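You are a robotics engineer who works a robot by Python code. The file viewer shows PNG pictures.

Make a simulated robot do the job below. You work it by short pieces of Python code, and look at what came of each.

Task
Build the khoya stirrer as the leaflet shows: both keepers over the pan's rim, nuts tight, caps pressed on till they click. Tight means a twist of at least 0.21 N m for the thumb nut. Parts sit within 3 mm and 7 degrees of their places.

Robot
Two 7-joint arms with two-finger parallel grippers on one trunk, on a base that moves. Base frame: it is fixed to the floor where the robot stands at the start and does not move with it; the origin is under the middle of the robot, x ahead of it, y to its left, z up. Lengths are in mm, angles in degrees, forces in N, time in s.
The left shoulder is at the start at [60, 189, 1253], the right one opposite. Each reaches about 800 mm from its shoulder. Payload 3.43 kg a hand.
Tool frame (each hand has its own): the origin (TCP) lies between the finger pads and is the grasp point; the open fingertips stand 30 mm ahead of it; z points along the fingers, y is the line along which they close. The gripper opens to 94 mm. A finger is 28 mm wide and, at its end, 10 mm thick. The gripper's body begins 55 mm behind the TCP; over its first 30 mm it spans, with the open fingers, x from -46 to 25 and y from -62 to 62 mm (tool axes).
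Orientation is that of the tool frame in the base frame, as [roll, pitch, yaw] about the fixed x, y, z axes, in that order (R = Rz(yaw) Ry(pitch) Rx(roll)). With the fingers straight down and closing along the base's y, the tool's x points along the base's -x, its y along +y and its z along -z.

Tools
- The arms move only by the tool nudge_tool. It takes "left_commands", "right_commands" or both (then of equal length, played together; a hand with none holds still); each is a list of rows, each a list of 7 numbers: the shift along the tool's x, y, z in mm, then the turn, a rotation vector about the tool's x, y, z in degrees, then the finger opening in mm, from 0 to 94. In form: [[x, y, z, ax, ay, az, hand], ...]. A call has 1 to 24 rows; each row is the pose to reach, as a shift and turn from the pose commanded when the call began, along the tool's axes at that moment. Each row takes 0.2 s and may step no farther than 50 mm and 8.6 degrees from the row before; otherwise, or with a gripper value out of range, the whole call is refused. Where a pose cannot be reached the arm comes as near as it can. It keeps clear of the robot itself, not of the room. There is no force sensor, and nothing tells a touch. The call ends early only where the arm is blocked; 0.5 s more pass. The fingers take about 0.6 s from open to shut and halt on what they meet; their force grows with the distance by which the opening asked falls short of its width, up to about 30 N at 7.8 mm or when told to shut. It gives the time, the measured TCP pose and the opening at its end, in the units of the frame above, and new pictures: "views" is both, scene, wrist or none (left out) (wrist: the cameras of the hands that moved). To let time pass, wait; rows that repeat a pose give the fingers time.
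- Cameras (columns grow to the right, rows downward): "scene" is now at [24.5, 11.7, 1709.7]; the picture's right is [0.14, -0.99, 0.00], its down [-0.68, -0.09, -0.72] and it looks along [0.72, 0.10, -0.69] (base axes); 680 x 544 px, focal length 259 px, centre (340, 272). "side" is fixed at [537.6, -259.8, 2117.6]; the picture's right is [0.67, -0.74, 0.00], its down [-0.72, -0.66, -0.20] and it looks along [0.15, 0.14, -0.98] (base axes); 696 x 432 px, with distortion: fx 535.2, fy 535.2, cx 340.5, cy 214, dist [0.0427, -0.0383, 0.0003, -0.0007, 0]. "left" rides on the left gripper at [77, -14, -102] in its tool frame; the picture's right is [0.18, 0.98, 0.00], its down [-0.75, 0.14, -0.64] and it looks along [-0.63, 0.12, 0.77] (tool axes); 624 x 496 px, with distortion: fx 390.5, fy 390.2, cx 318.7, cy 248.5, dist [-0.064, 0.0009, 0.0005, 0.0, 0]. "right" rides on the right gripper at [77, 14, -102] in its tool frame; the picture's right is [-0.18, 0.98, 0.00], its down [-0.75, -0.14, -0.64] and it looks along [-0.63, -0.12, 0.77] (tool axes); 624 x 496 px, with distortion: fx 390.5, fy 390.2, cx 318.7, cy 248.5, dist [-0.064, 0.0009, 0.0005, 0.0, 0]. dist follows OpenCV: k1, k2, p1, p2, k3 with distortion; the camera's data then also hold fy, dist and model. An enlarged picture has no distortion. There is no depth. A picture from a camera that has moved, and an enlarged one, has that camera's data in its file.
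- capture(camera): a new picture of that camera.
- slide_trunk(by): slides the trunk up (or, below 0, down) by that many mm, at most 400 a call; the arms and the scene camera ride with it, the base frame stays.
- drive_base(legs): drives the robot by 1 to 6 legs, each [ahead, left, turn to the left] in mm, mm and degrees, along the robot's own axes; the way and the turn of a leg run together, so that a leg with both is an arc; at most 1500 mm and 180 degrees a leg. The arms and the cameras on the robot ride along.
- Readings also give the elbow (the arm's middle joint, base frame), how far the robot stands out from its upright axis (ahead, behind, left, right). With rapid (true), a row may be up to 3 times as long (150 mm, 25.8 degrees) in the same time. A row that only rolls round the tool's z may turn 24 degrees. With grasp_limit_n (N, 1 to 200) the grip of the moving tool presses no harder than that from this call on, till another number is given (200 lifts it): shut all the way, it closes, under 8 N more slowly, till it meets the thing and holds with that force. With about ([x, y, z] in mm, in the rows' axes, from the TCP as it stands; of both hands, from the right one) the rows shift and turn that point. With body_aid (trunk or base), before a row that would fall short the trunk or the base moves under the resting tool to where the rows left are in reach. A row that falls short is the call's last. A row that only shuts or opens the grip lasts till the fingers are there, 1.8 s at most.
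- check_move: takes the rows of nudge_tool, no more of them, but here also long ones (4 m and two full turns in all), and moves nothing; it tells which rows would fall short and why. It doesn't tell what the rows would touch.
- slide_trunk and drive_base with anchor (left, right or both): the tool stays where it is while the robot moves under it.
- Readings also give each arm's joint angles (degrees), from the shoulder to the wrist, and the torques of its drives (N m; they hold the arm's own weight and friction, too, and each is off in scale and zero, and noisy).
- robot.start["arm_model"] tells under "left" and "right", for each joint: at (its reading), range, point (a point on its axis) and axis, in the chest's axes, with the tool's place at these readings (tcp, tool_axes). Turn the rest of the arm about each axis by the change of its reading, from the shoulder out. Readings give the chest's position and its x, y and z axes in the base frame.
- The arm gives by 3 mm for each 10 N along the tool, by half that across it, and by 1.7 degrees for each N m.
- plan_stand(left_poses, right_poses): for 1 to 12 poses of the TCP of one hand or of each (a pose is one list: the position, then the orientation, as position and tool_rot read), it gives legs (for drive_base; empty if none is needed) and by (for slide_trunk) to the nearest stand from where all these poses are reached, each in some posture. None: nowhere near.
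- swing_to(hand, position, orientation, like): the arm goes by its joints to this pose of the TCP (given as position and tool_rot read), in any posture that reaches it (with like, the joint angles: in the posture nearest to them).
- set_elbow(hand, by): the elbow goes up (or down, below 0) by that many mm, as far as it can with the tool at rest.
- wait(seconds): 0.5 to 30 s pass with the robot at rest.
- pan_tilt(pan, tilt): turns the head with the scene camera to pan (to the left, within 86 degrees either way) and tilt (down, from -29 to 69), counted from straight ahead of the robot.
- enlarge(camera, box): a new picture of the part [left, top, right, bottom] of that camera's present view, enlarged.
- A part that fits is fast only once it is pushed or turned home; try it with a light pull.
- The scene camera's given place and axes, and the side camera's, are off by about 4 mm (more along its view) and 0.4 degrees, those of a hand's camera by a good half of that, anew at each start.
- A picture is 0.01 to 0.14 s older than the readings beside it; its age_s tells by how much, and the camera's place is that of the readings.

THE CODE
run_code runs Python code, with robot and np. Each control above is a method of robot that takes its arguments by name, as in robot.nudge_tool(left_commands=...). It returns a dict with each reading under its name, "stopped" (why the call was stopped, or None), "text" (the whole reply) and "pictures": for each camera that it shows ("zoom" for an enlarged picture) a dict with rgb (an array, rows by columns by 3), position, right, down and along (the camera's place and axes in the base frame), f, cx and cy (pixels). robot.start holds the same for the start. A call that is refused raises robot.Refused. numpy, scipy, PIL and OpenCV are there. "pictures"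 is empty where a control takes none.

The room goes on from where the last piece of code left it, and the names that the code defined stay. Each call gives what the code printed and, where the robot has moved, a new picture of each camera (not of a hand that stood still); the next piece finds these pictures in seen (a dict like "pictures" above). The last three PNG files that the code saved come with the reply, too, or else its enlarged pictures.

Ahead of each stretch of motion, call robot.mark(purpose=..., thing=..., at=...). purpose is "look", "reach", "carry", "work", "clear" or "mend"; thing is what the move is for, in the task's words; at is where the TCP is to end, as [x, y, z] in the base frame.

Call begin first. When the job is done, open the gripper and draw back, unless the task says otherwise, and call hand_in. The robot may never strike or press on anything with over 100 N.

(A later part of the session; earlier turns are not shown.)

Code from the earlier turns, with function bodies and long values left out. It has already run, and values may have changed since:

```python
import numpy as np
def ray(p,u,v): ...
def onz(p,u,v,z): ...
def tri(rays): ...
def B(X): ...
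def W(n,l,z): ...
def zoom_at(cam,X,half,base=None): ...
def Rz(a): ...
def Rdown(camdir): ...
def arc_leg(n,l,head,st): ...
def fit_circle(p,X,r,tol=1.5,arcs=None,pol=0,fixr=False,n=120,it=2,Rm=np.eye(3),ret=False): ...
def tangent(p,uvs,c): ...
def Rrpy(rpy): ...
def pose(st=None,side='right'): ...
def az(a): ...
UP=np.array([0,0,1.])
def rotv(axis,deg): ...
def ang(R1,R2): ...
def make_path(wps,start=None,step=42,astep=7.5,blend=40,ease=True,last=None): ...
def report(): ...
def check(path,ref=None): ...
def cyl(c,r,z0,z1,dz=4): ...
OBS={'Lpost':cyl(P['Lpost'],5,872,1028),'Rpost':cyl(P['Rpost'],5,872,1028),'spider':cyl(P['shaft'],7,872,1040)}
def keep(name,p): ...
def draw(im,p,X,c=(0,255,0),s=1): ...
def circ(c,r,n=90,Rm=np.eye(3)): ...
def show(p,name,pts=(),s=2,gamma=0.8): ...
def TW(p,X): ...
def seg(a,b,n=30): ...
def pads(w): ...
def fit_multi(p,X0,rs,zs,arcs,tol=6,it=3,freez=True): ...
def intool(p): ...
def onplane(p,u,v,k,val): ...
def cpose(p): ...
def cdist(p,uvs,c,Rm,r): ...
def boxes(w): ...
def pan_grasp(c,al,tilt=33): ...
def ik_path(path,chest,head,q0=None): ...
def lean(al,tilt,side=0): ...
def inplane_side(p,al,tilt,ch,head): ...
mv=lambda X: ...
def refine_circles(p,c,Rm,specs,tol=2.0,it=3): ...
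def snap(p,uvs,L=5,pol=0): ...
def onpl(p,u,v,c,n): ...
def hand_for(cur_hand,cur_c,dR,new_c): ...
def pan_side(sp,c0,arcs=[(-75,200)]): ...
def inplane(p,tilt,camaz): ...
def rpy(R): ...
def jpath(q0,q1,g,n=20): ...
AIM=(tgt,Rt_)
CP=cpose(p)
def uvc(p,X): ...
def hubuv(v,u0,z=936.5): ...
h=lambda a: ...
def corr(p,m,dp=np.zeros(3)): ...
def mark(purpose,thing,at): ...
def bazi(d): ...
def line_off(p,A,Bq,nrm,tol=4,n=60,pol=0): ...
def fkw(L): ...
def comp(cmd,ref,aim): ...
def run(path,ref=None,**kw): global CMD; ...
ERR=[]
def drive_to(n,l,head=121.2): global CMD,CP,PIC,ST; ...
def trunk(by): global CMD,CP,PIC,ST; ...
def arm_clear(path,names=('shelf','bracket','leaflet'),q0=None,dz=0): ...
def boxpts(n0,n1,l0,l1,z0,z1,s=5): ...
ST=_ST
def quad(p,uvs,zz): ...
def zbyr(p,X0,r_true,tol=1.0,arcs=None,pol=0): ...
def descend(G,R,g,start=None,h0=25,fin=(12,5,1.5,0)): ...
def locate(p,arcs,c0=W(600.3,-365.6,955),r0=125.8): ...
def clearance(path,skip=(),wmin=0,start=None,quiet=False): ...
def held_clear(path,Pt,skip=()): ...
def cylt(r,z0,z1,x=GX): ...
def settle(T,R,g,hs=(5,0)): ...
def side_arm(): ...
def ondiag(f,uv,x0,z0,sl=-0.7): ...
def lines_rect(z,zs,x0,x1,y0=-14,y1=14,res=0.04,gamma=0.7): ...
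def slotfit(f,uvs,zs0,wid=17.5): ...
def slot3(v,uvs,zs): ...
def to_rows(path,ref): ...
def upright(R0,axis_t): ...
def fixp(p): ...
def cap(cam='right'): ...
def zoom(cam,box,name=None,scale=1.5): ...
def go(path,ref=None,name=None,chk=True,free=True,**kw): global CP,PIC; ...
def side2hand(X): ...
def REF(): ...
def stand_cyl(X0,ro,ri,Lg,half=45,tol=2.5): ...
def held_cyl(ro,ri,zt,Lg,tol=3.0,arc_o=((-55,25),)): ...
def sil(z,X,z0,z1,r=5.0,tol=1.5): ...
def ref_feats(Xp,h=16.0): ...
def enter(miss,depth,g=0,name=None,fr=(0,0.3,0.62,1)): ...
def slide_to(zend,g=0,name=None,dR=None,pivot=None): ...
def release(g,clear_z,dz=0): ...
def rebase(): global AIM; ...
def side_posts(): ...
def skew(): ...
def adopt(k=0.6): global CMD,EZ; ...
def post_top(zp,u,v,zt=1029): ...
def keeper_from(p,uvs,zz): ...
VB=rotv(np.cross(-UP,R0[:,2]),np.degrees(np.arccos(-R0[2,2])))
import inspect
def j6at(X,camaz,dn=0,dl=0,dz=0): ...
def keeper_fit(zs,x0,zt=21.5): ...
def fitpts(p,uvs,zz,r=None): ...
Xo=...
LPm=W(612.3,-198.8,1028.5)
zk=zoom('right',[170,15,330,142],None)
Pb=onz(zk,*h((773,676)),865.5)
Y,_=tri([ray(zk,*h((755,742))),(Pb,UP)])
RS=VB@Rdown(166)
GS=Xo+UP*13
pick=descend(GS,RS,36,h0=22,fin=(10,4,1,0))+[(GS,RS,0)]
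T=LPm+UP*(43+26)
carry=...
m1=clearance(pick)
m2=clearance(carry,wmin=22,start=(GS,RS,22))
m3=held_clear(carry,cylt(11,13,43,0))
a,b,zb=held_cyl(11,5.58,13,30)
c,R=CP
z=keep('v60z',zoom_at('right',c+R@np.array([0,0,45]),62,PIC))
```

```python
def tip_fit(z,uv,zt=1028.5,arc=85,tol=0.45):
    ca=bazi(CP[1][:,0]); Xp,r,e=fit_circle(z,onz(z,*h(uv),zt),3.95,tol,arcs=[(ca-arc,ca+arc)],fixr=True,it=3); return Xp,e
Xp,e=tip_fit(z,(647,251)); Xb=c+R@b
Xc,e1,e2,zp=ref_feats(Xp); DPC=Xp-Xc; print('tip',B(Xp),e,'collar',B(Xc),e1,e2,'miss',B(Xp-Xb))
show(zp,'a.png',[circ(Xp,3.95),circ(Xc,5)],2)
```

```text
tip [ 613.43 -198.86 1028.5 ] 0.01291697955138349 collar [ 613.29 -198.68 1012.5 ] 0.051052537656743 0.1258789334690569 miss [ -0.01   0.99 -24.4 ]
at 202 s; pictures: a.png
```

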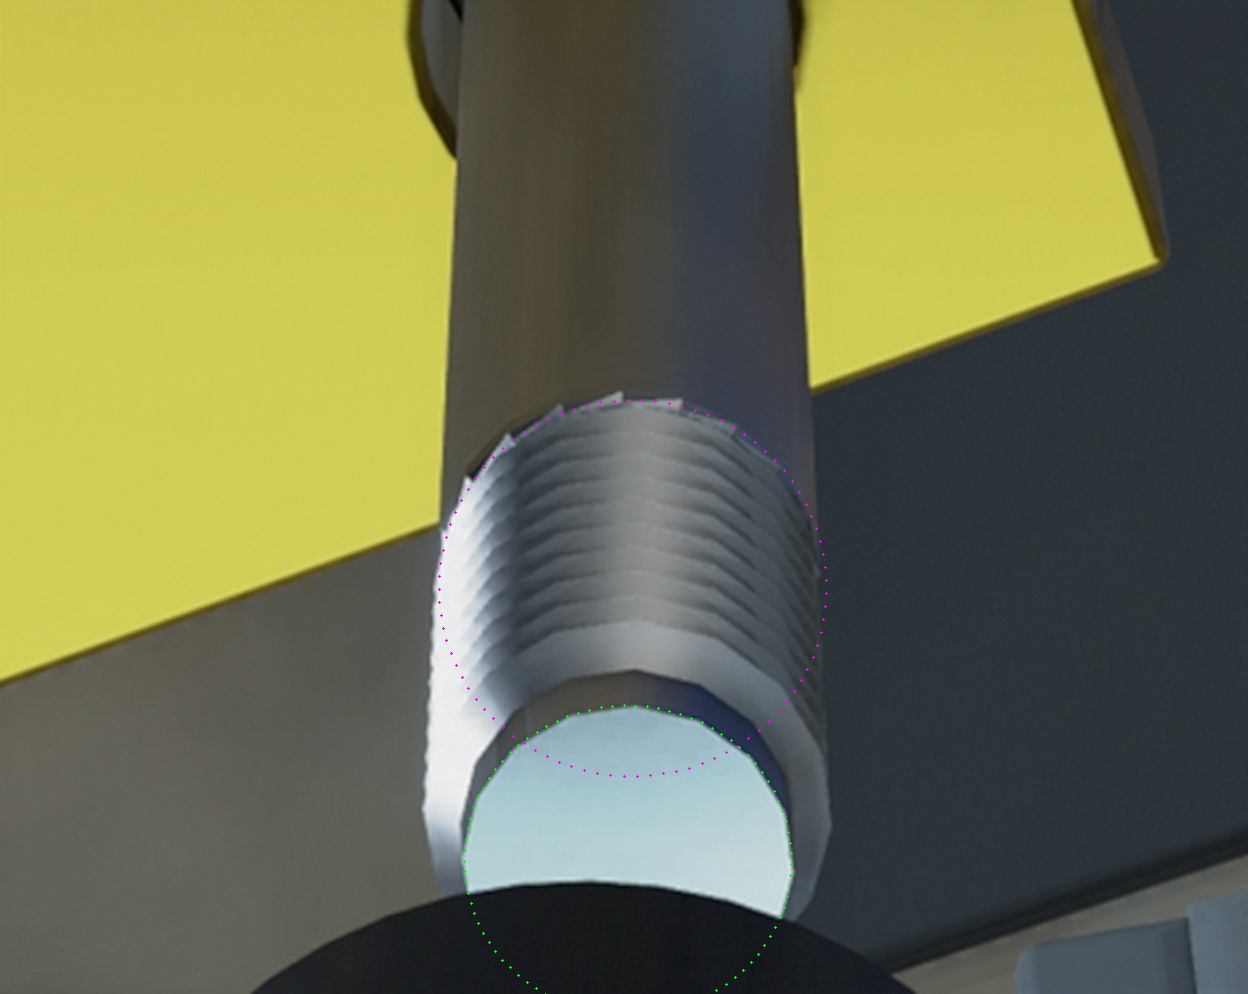

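```python
def near(Xp,Xb,gap=2.5,name=None):
    p0,R0=REF(); T2=p0+np.r_[(Xp-Xb)[:2],Xp[2]+gap-Xb[2]]; d=p0[2]-T2[2]
    go([(T2+UP*x,R0,0) for x in (d*0.55,d*0.16,0)],ref=REF(),name=name)
near(Xp,Xb,2.5,'v61')
c,R=CP; Xb=c+R@b
Xc,e1,e2,zp=ref_feats(np.r_[Xb[:2],Xp[2]]); miss=Xc+DPC-Xb; print('miss',B(miss),e1,e2)
show(zp,'a.png',[circ(Xc,5),circ(Xb,11)],2)
```

```text
t 203.1 at [ 614.94 -195.   1074.74] off aim [ 1.31  3.91 -0.11] e [-1.38 -1.96 -1.26] tcp-cmd [-3.63 -1.6  -0.93] rot [ 0.02  0.29 -0.11] w 20.7 
 q [28.8, 62.2, 5.2, 68.0, 0.2, 44.6, 74.8] tq [-0.08, -15.99, -10.06, -5.78, -0.05, -0.06, -0.02]
miss [-0.06 -1.48 -2.39] 0.21299759903274218 0.7807357178423031
at 203 s; pictures: scene, right, side, a.png
```

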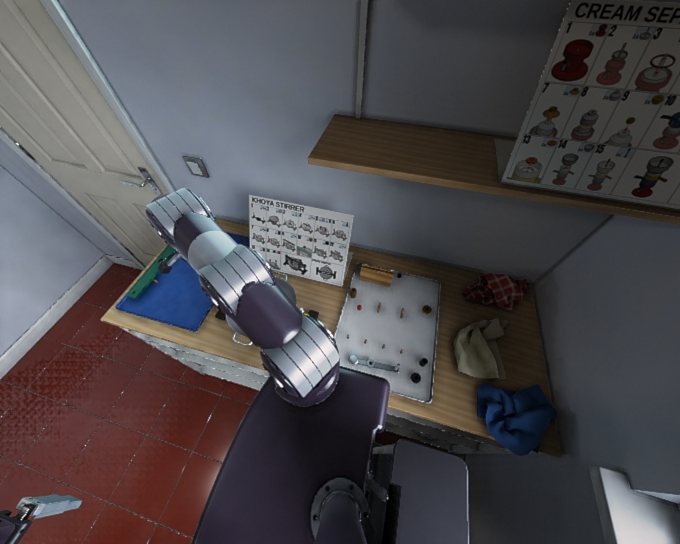

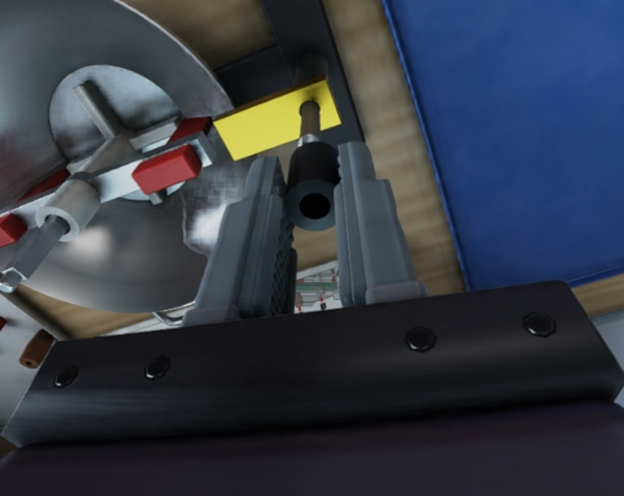

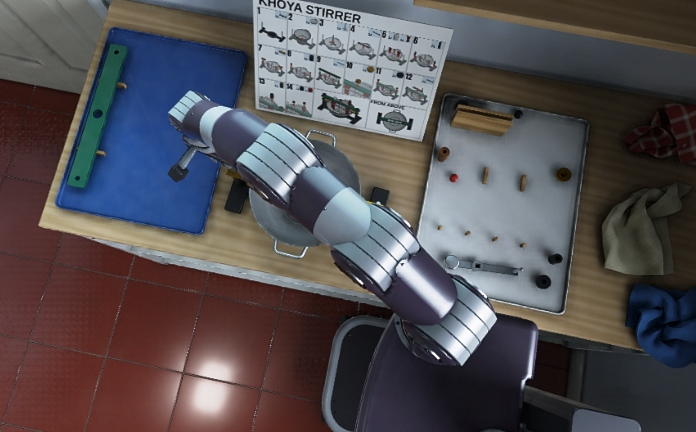

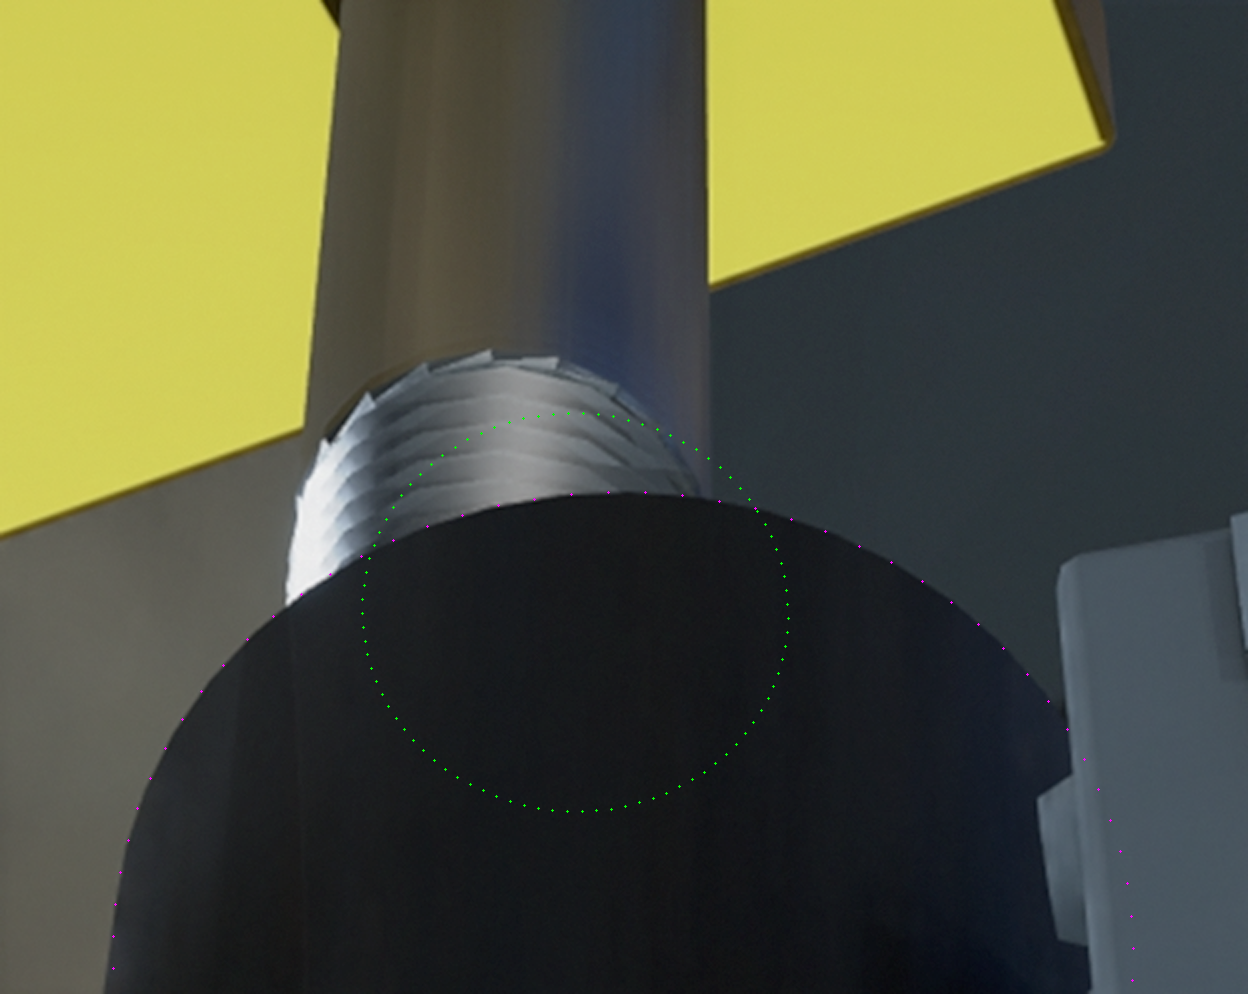

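```python
def collar_at(zp,uv,zc):
    ca=bazi(CP[1][:,0]); d=(zp['position']-onz(zp,*h(uv),zc))*[1,1,0]; X0=onz(zp,*h(uv),zc)-d/np.linalg.norm(d)*5
    return ref_feats(X0+UP*16)
Xc,e1,e2,zp=collar_at(zp,(503,356),Xp[2]-16); miss=Xc+DPC-Xb; print('collar',B(Xc),'miss',B(miss),e1,e2)
show(zp,'a.png',[circ(Xc,5),circ(Xb,11)],2)
for E in ERR[-8:]: print(E)
```

```text
collar [ 612.52 -197.19 1012.5 ] miss [-1.98 -2.37 -2.39] 0.04858451828115262 0.11967378151014299
(172.1, array([-4.34, -1.83,  1.07]), [58.5, 24.8, 61.6, 93.3, 29.7, 0.4, -84.1])
(176.8, array([-3.91, -4.1 ,  0.15]), [127.8, 72.8, 6.9, 79.4, -0.3, 20.6, -140.4])
(186.1, array([-2.97, -2.29,  0.86]), [29.7, 60.1, 5.1, 75.1, 0.4, 39.8, 154.2])
(187.5, array([-2.4 , -2.28,  0.2 ]), [29.8, 62.7, 5.7, 73.6, 0.4, 38.2, 154.0])
(189.3, array([-3.47, -2.82,  0.53]), [29.9, 71.1, 6.6, 67.5, 0.4, 34.8, 153.9])
(195.3, array([-4.03, -4.77,  0.46]), [115.5, 73.0, 8.4, 72.9, -0.5, 25.7, -0.1])
(202.3, array([-2.69, -5.87, -1.04]), [28.9, 58.7, 5.1, 70.9, 0.2, 45.2, 74.7])
(203.1, array([-1.38, -1.96, -1.26]), [28.8, 62.2, 5.2, 68.0, 0.2, 44.6, 74.8])
at 203 s; pictures: a.png
```

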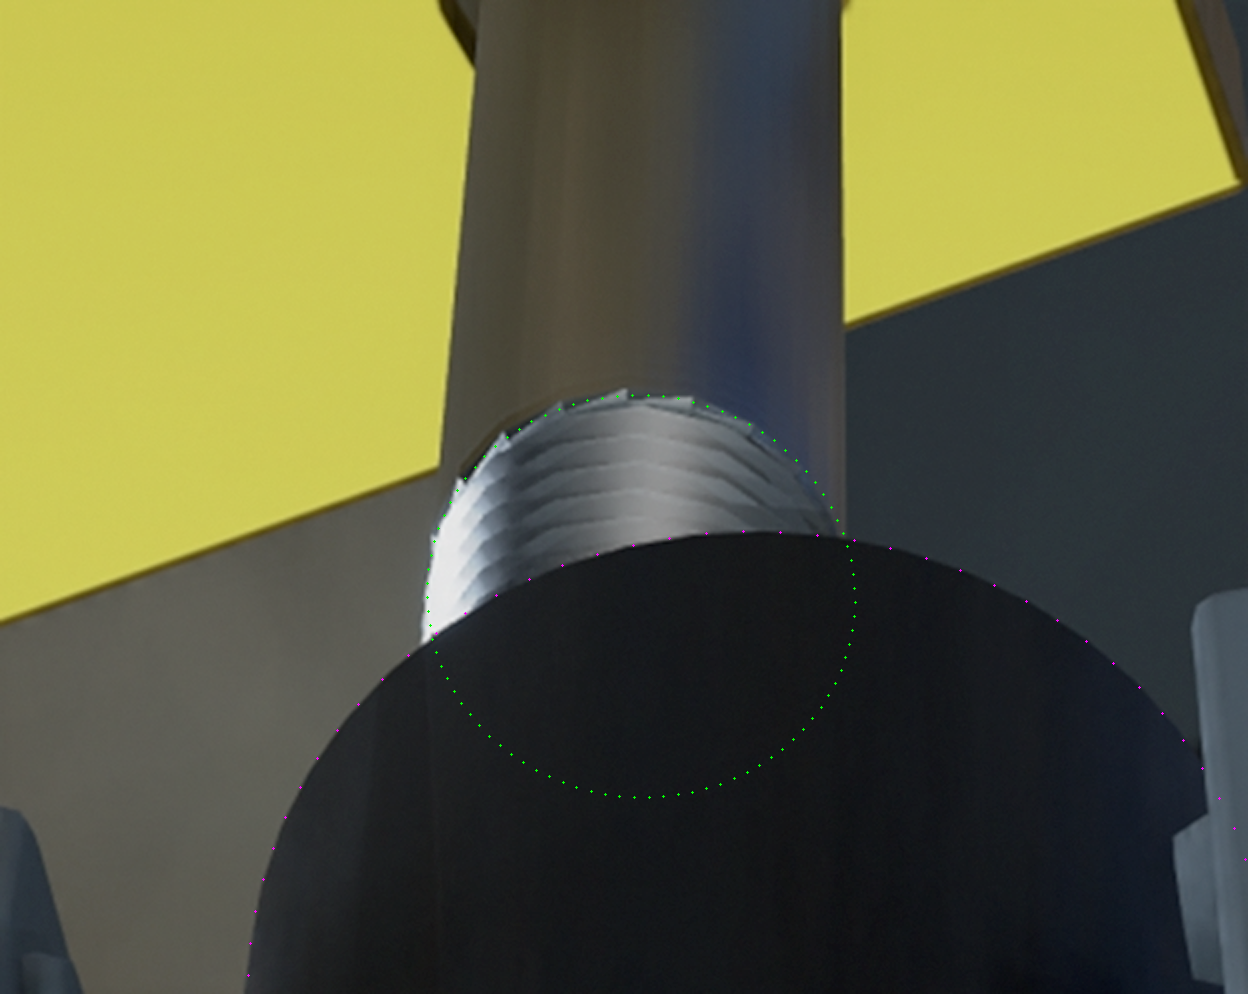

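```python
lag,dt=enter(miss,5,name='v62',fr=(0,0.1,0.5,1))
c,R=CP; Xb=c+R@b
z=zoom_at('right',Xb-UP*14,40,PIC); show(z,'a.png',[circ(np.r_[Xb[:2],1012.5],5),circ(Xb,11)],2)
```

```text
t 204.2 at [ 611.75 -197.15 1070.55] off aim [-1.2   0.22  0.8 ] e [-2.58 -1.74  0.34] tcp-cmd [-4.57 -2.72 -0.53] rot [-0.02  0.28 -0.15] w 20.7 
 q [28.7, 61.9, 5.8, 68.9, 0.2, 43.4, 74.8] tq [-0.07, -14.13, -8.83, -4.89, -0.14, -0.08, -0.03]
lag -0.2 dtq [1.86 1.23 0.89]
at 204 s; pictures: scene, right, side, a.png
```

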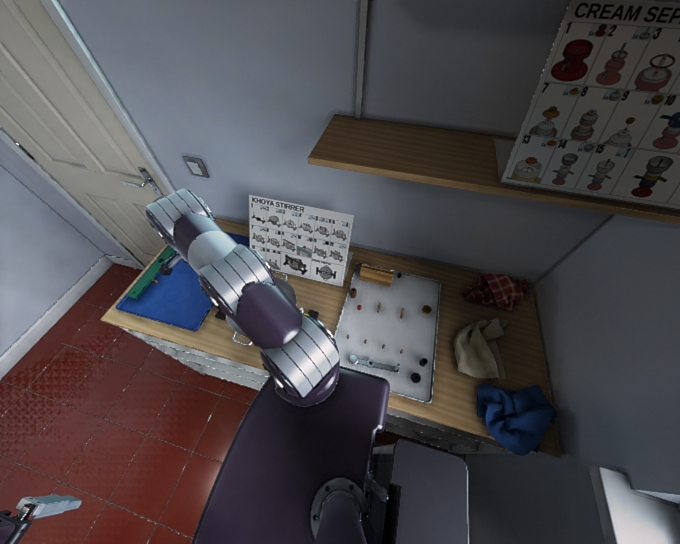

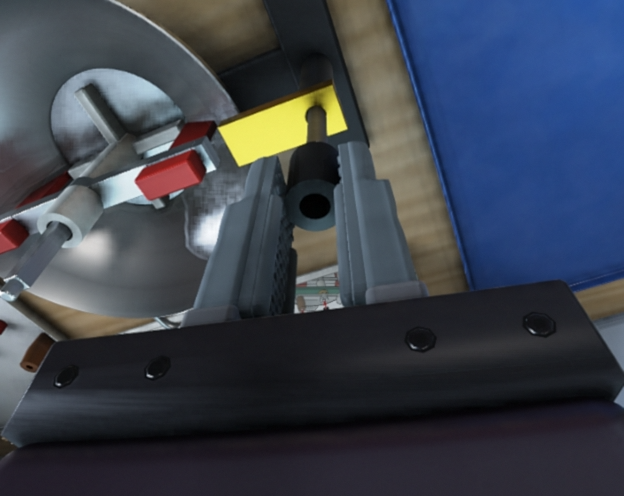

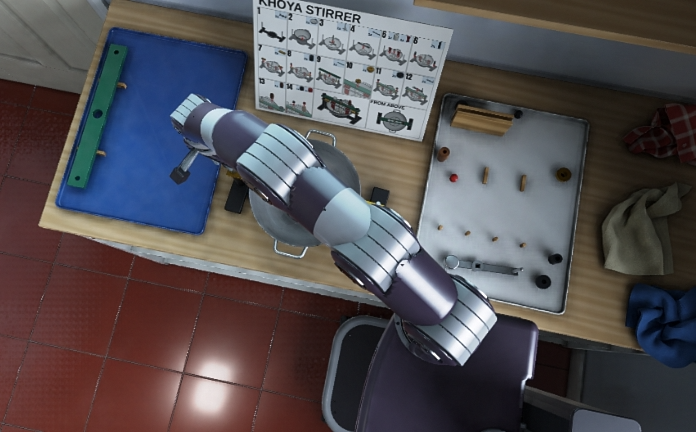

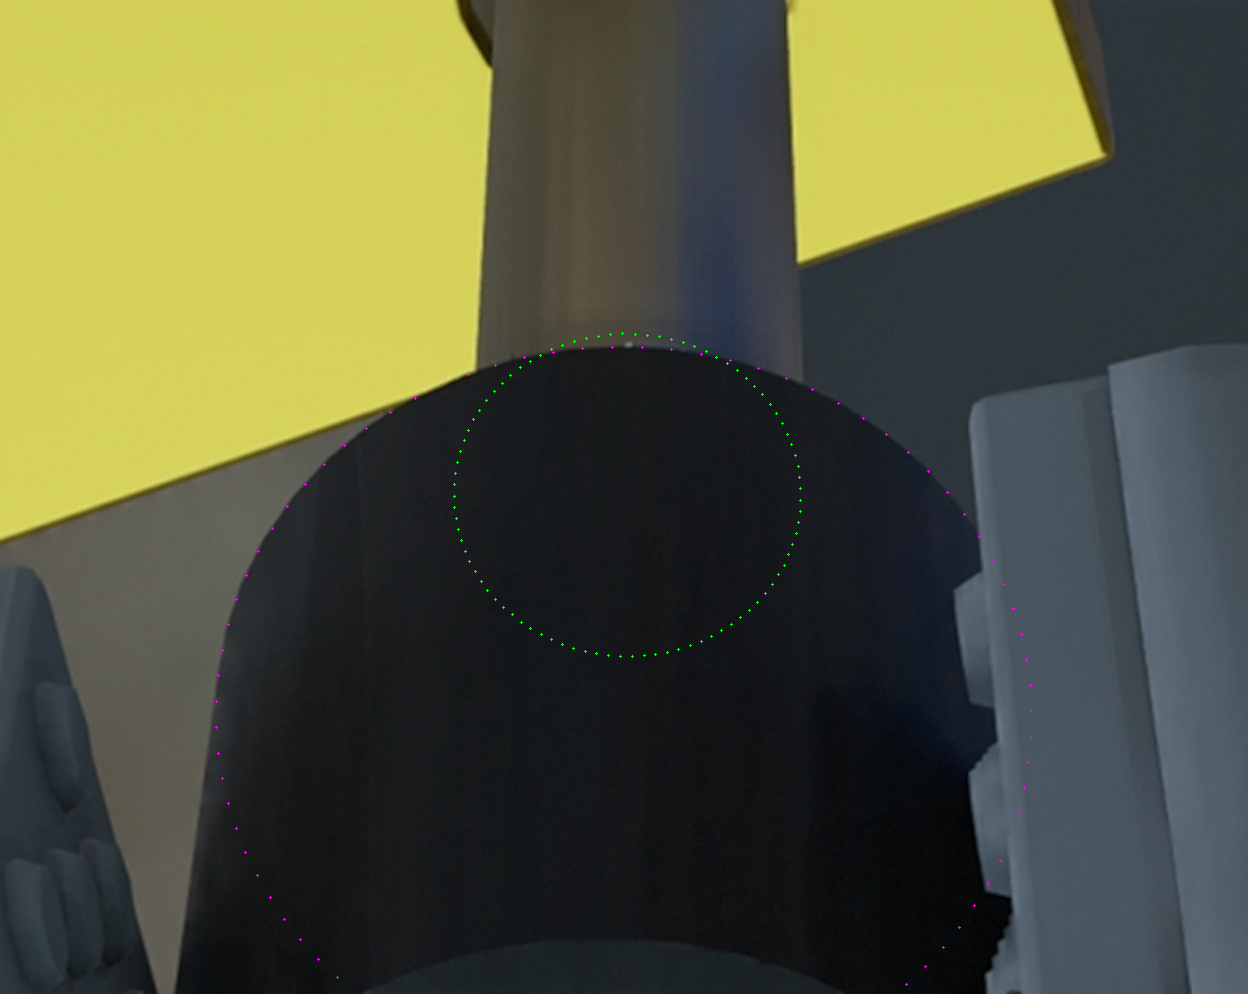

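```python
lag,dt=enter(R@np.array([-0.25,0.25,0]),12,name='v63',fr=(0.25,0.6,1))
if lag<2.5 and dt[0]<1.5:
    lag=slide_to(1011.0,name='v64')
c,R=CP; z=zoom_at('right',c+R@np.array([0,0,15]),110,PIC); show(z,'a.png',[],2,0.7)
```

```text
t 205.2 at [ 612.   -197.2  1058.07] off aim [-0.05 -0.24 -0.48] e [-2.63 -1.97 -0.62] tcp-cmd [-4.07 -1.75 -1.23] rot [ 0.04  0.04 -0.12] w 20.7 
 q [28.6, 63.7, 6.0, 67.7, -0.1, 42.5, 75.1] tq [-1.05, -15.24, -9.76, -5.43, 0.47, 0.05, -0.07]
lag -1.1 dtq [-1.11 -0.93 -0.54]
t 206.6 at [ 612.74 -197.99 1011.76] off aim [ 0.68 -1.02  0.27] e [-1.9  -2.76  0.89] tcp-cmd [-4.61 -4.    0.14] rot [-0.17  0.19 -0.14] w 20.7 
 q [28.8, 69.9, 6.8, 63.5, 0.1, 39.6, 74.9] tq [-0.91, -13.24, -8.21, -3.93, 0.34, 0.2, -0.09]
lag 0.8
at 207 s; pictures: scene, right, side, a.png
```

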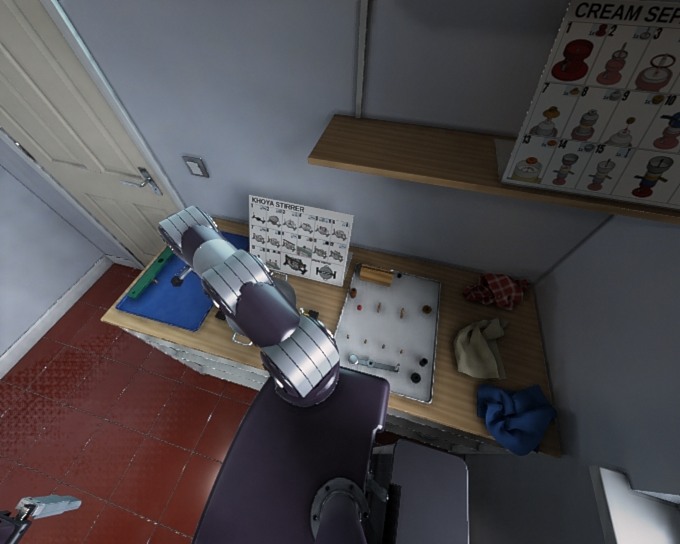

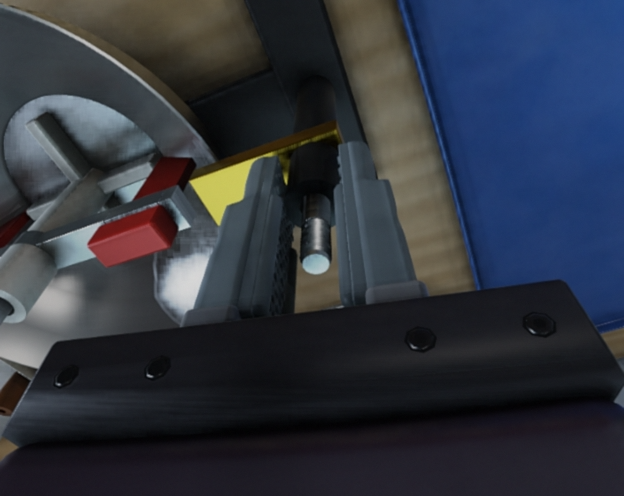

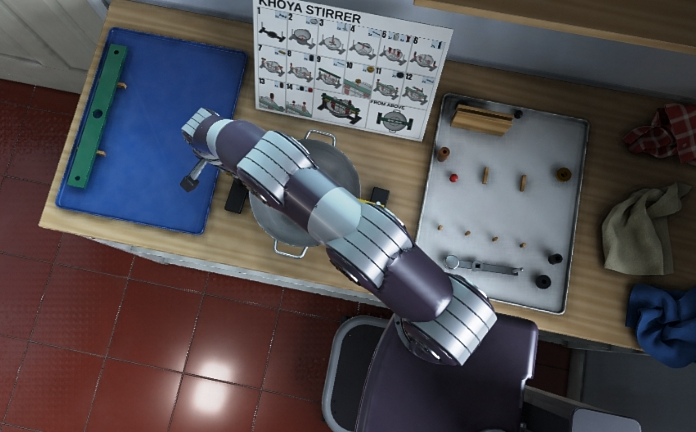

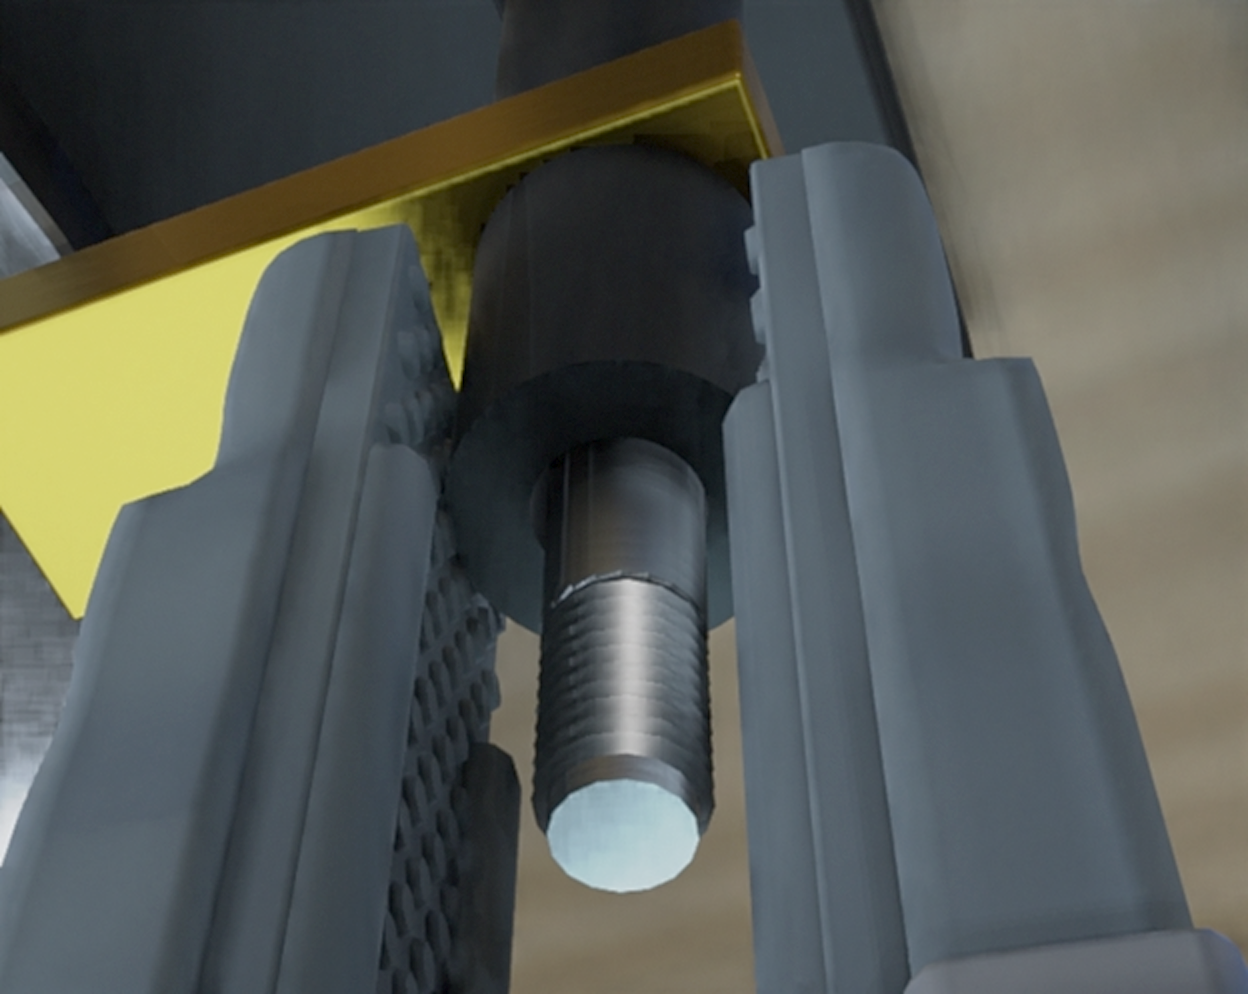

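```python
OBS['shortL']=cyl(c,11,967.5,997.5)
S2=W(569,-956,895); x,y,hd=ST['robot x, y, heading']; bn,bl,_=B([x,y,0]); print(bn,bl,hd)
SBn,SBl=183,-886; dB=W(SBn,SBl,0)-W(bn,bl,0)
H=S2-dB; H[2]=968
p0,R0=AIM; rel=release(38,1075); up=p0+UP*(1076-CP[0][2])
pa=rel+make_path([(up,RS,38),(W(680,-330,1085),RS,38),(W(660,-540,1080),RS,38),(W(600,-690,1030),RS,38),(H,RS,38)],start=rel[-1],blend=40)
m=clearance(pa[1:],start=(*CP,38)); arm_clear(pa); print(len(pa),B(H))
dr=[(H+dB*t,RS,38) for t in np.linspace(0,1,8)]; clearance(dr,start=dr[0])
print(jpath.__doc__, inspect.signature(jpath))
o=ik_path(pa,np.array(ST['chest position']),hd); print(np.array([q for q,e in o]).round())
```

```text
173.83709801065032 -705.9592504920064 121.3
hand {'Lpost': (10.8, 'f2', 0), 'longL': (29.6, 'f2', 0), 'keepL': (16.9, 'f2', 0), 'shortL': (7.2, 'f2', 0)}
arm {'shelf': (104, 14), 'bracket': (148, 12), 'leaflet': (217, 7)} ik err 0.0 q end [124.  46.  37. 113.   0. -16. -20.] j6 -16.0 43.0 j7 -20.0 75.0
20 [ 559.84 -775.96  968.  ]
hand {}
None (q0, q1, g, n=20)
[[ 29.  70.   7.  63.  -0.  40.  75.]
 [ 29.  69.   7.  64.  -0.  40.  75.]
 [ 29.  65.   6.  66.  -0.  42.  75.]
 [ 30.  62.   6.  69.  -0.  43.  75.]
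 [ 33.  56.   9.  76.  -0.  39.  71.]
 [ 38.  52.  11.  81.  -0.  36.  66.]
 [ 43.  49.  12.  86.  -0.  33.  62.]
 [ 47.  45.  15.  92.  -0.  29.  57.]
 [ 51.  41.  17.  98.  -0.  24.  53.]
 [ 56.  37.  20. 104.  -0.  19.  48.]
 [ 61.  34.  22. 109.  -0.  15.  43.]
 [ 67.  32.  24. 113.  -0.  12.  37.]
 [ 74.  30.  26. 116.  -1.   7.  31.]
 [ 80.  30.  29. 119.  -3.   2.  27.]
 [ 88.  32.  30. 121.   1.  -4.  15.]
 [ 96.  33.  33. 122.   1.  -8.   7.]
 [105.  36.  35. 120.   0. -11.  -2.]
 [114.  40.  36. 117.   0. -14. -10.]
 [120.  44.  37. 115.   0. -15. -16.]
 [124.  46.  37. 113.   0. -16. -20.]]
at 207 s; pictures: none, as the robot has not moved
```

```python
mark('reach','short spacer',S2+UP*13)
go(pa,ref=AIM,name='v65')
drive_to(SBn,SBl,121.3)
Xo,Xi,z=stand_cyl(S2,11,5.58,30,half=50,tol=4); show(z,'a.png',[circ(Xo,11),circ(Xi,5.58)],2,0.6)
zz=zoom_at('side',W(600,-365,960),105); show(zz,'b.png',[],2)
```

```text
t 212.0 at [ 556.76 -776.83  968.05] off aim [-3.07 -0.87  0.05] e [-5.65 -2.62  0.44] tcp-cmd [-7.71 -3.41 -0.48] rot [-0.1   0.23 -0.08] w 38.0 
 q [123.6, 43.3, 41.9, 109.9, 0.0, -15.0, -20.0] tq [-0.19, -9.36, -5.23, 0.65, -0.02, -0.04, -0.03]
drive None  [ 180.73 -888.19    0.  ] 121.3 stands out [425.0, 250.0, 259.0, 486.0]
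hand [ 565.71 -958.19  968.46]
top(bore) [ 567.85 -955.36  895.61] 0.009 top(outer) [ 568.15 -955.5   894.86] 0.006 foot [ 568.14 -955.51  864.61] len 30.2 0.013
at 214 s; pictures: scene, right, left, side, a.png, b.png
```

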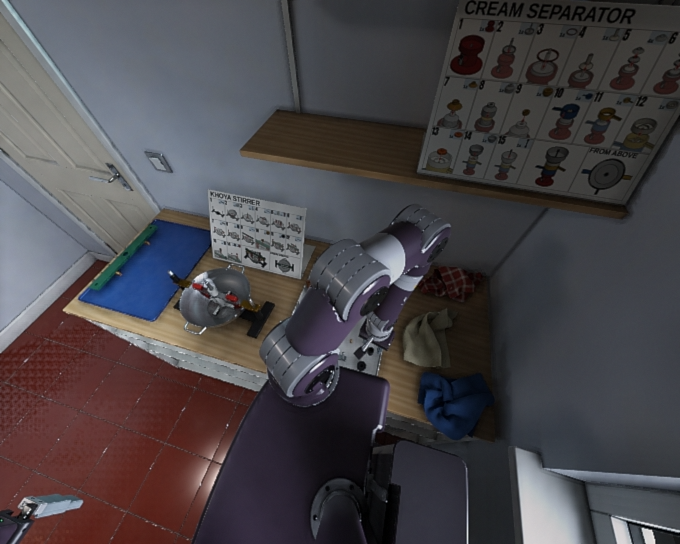

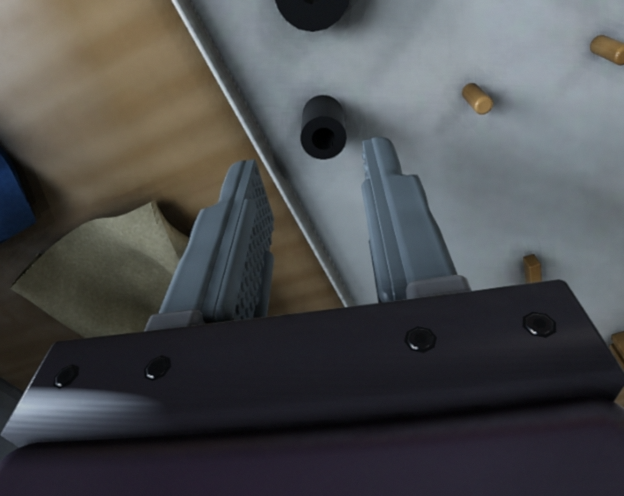

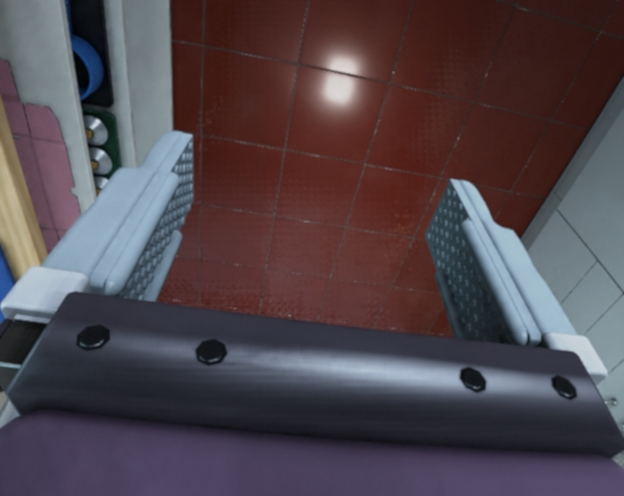

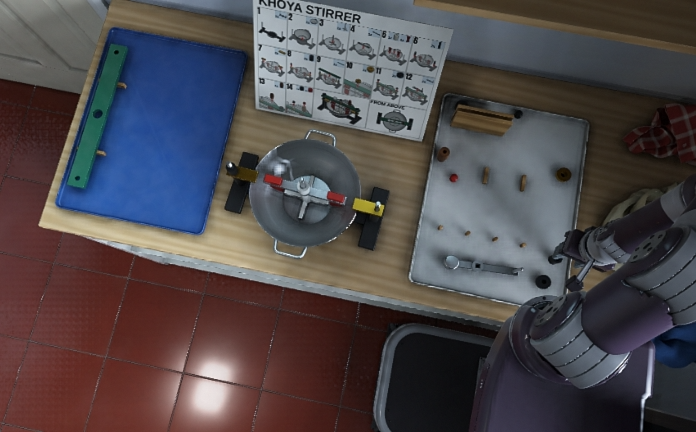

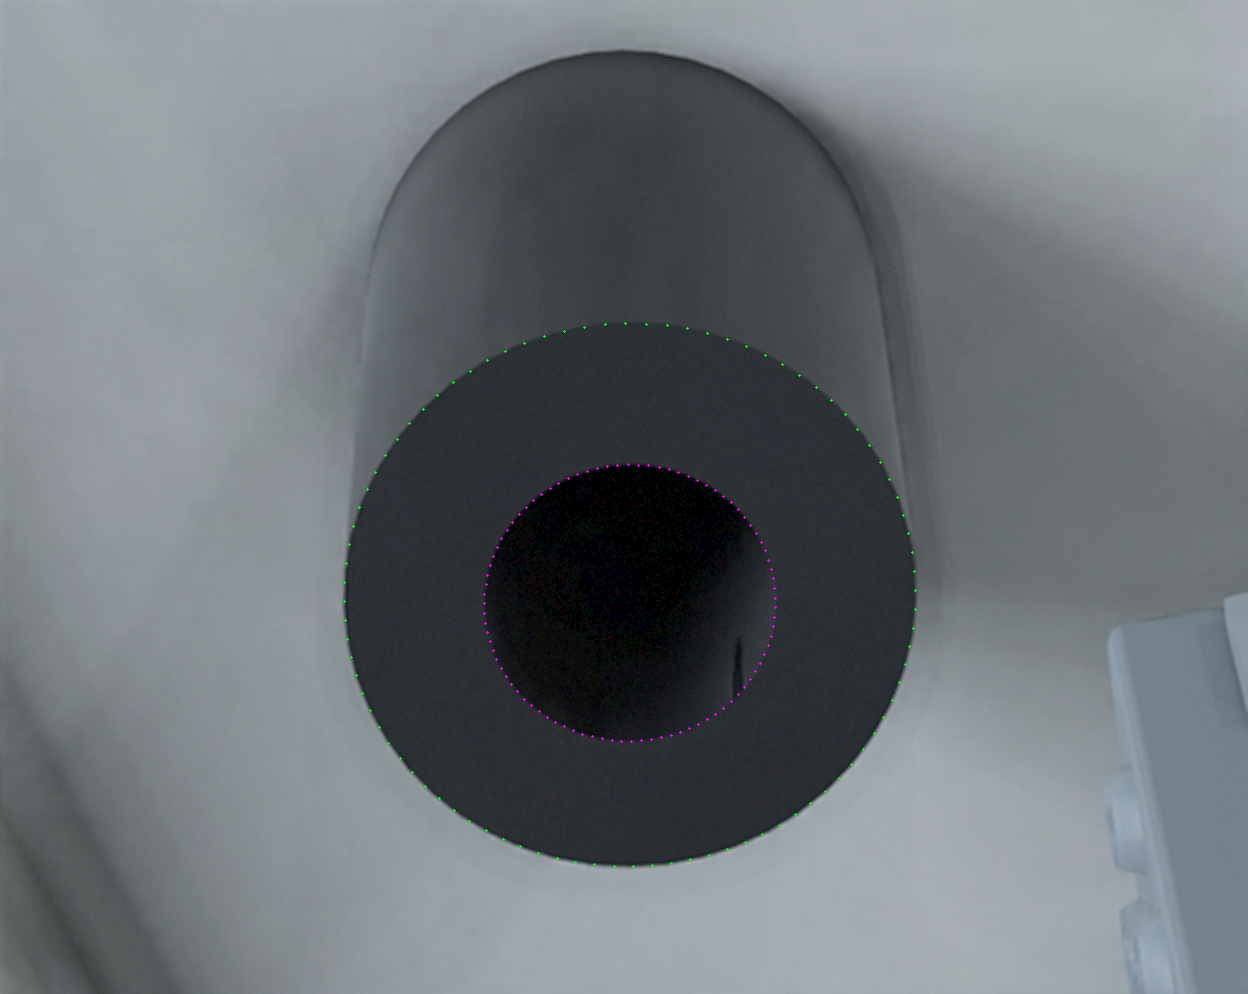

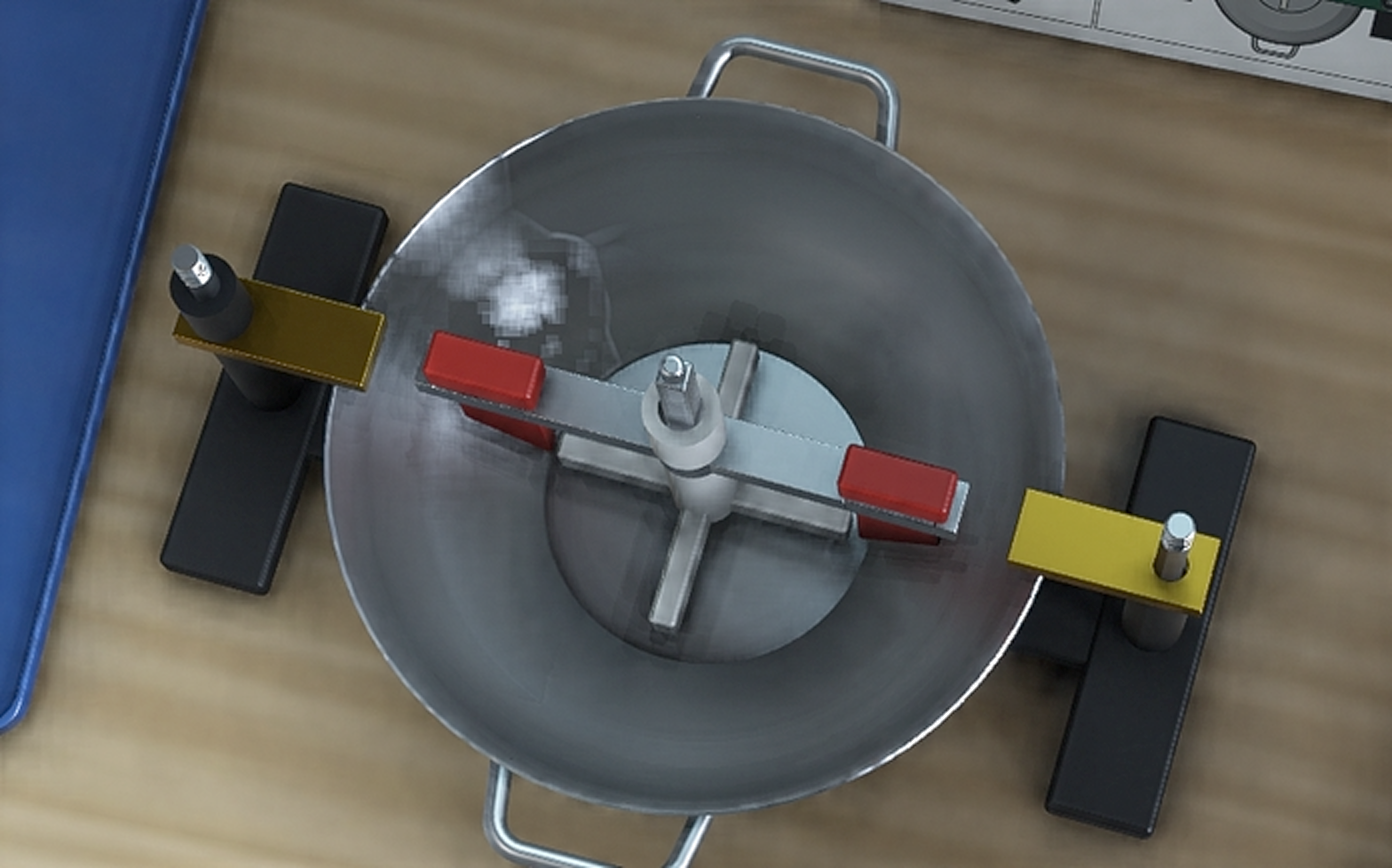

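```python
for zz in (870,878,885): print(zz,[B(onz(PIC,u,v,zz)).round() for u,v in ((200,50),(255,158),(300,228),(345,298))])
zr=zoom('right',[215,80,375,207],None); show(zr,'a.png',[],2,0.7)
GS=Xo+UP*13; del OBS['short2']
pick=descend(GS,RS,35,h0=25,fin=(12,5,1.5,0))+[(GS,RS,0)]
RPm=W(585.5,-528.5,1028.5); T=RPm+UP*(43.5+24)
carry=make_path([(GS+UP*60,RS,0),(W(600,-780,1050),RS,0),(T+UP*10+az(270)*50,RS,0),(T,RS,0)],start=(GS,RS,0),blend=30)
m1=clearance(pick); m2=clearance(carry,wmin=22,start=(GS,RS,22)); m3=held_clear(carry,cylt(11,13,43,0)); arm_clear(pick+carry)
```

```text
870 [array([ 512., -995.,  870.]), array([ 573., -999.,  870.]), array([ 628., -998.,  870.]), array([ 700., -996.,  870.])]
878 [array([ 512., -992.,  878.]), array([ 570., -996.,  878.]), array([ 622., -995.,  878.]), array([ 692., -993.,  878.])]
885 [array([ 511., -990.,  885.]), array([ 567., -994.,  885.]), array([ 618., -993.,  885.]), array([ 685., -991.,  885.])]
hand {'nut1': (25.4, 'f1', 6)}
hand {'nut1': (25.6, 'f1', 0)}
held {'Rpost': (24.5, 13), 'nut1': (29.4, 0)}
arm {'shelf': (106, 11), 'bracket': (210, 16), 'leaflet': (306, 16)} ik err 0.0 q end [ 35.  33.  25. 101.  -0.  22.  69.] j6 -18.0 22.0 j7 -19.0 69.0
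at 214 s; pictures: a.png
```

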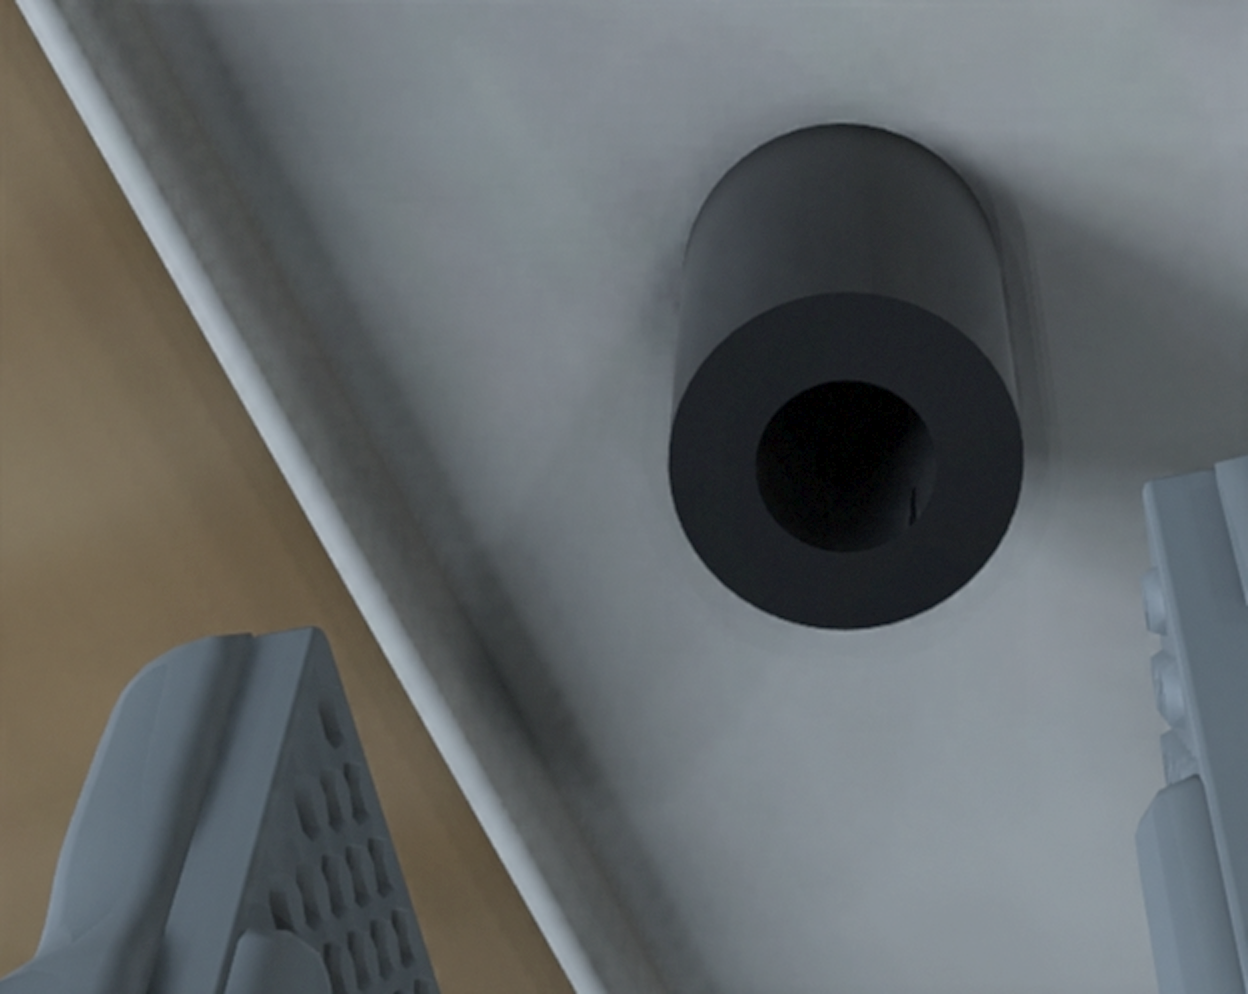

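```python
T=RPm+UP*(43.5+8)
carry=make_path([(GS+UP*60,RS,0),(W(600,-780,1050),RS,0),(T+UP*34+az(270)*60,RS,0),(T+UP*32,RS,0),(T,RS,0)],start=(GS,RS,0),blend=20)
m2=clearance(carry,wmin=22,start=(GS,RS,22)); m3=held_clear(carry,cylt(11,13,43,0))
assert min(m2,m3)>6
run(pick,ref=REF(),views='none',quiet=True); print(ST['right_grip_width'],ST['stopped'],B(pose()[0]))
assert 18<ST['right_grip_width']<23.5
mark('carry','short spacer',np.r_[T[:2],1011])
go(carry,ref=AIM,name='v66')
a,b,zb=held_cyl(11,5.58,13,30)
c,R=CP; Xb=c+R@b; z=keep('v66z',zoom_at('right',Xb-UP*14,45,PIC)); show(z,'a.png',[circ(Xb,11),circ(np.r_[Xb[:2],1012.5],5)],2,0.8)
```

```text
hand {'Rpost': (21.8, 'f2', 14), 'nut1': (25.6, 'f1', 0)}
held {'Rpost': (9.3, 14), 'nut1': (29.4, 0)}
20.8 None [ 565.75 -955.12  906.9 ]
t 220.0 at [ 584.27 -526.72 1079.49] off aim [-1.23  1.78 -0.51] e [-6.87 -0.84 -0.6 ] tcp-cmd [-7.05 -1.48 -2.74] rot [-0.06  0.37 -0.25] w 20.8 
 q [35.6, 35.1, 24.8, 101.1, 1.0, 19.0, 67.2] tq [0.09, -11.7, -8.09, -3.33, -0.13, -0.03, -0.02]
top [-0.53 -0.13 12.28] 0.006 bottom [-0.62 -0.19 42.28] 0.007 lean [-0.15 -0.12]
at 220 s; pictures: scene, right, side, a.png
```

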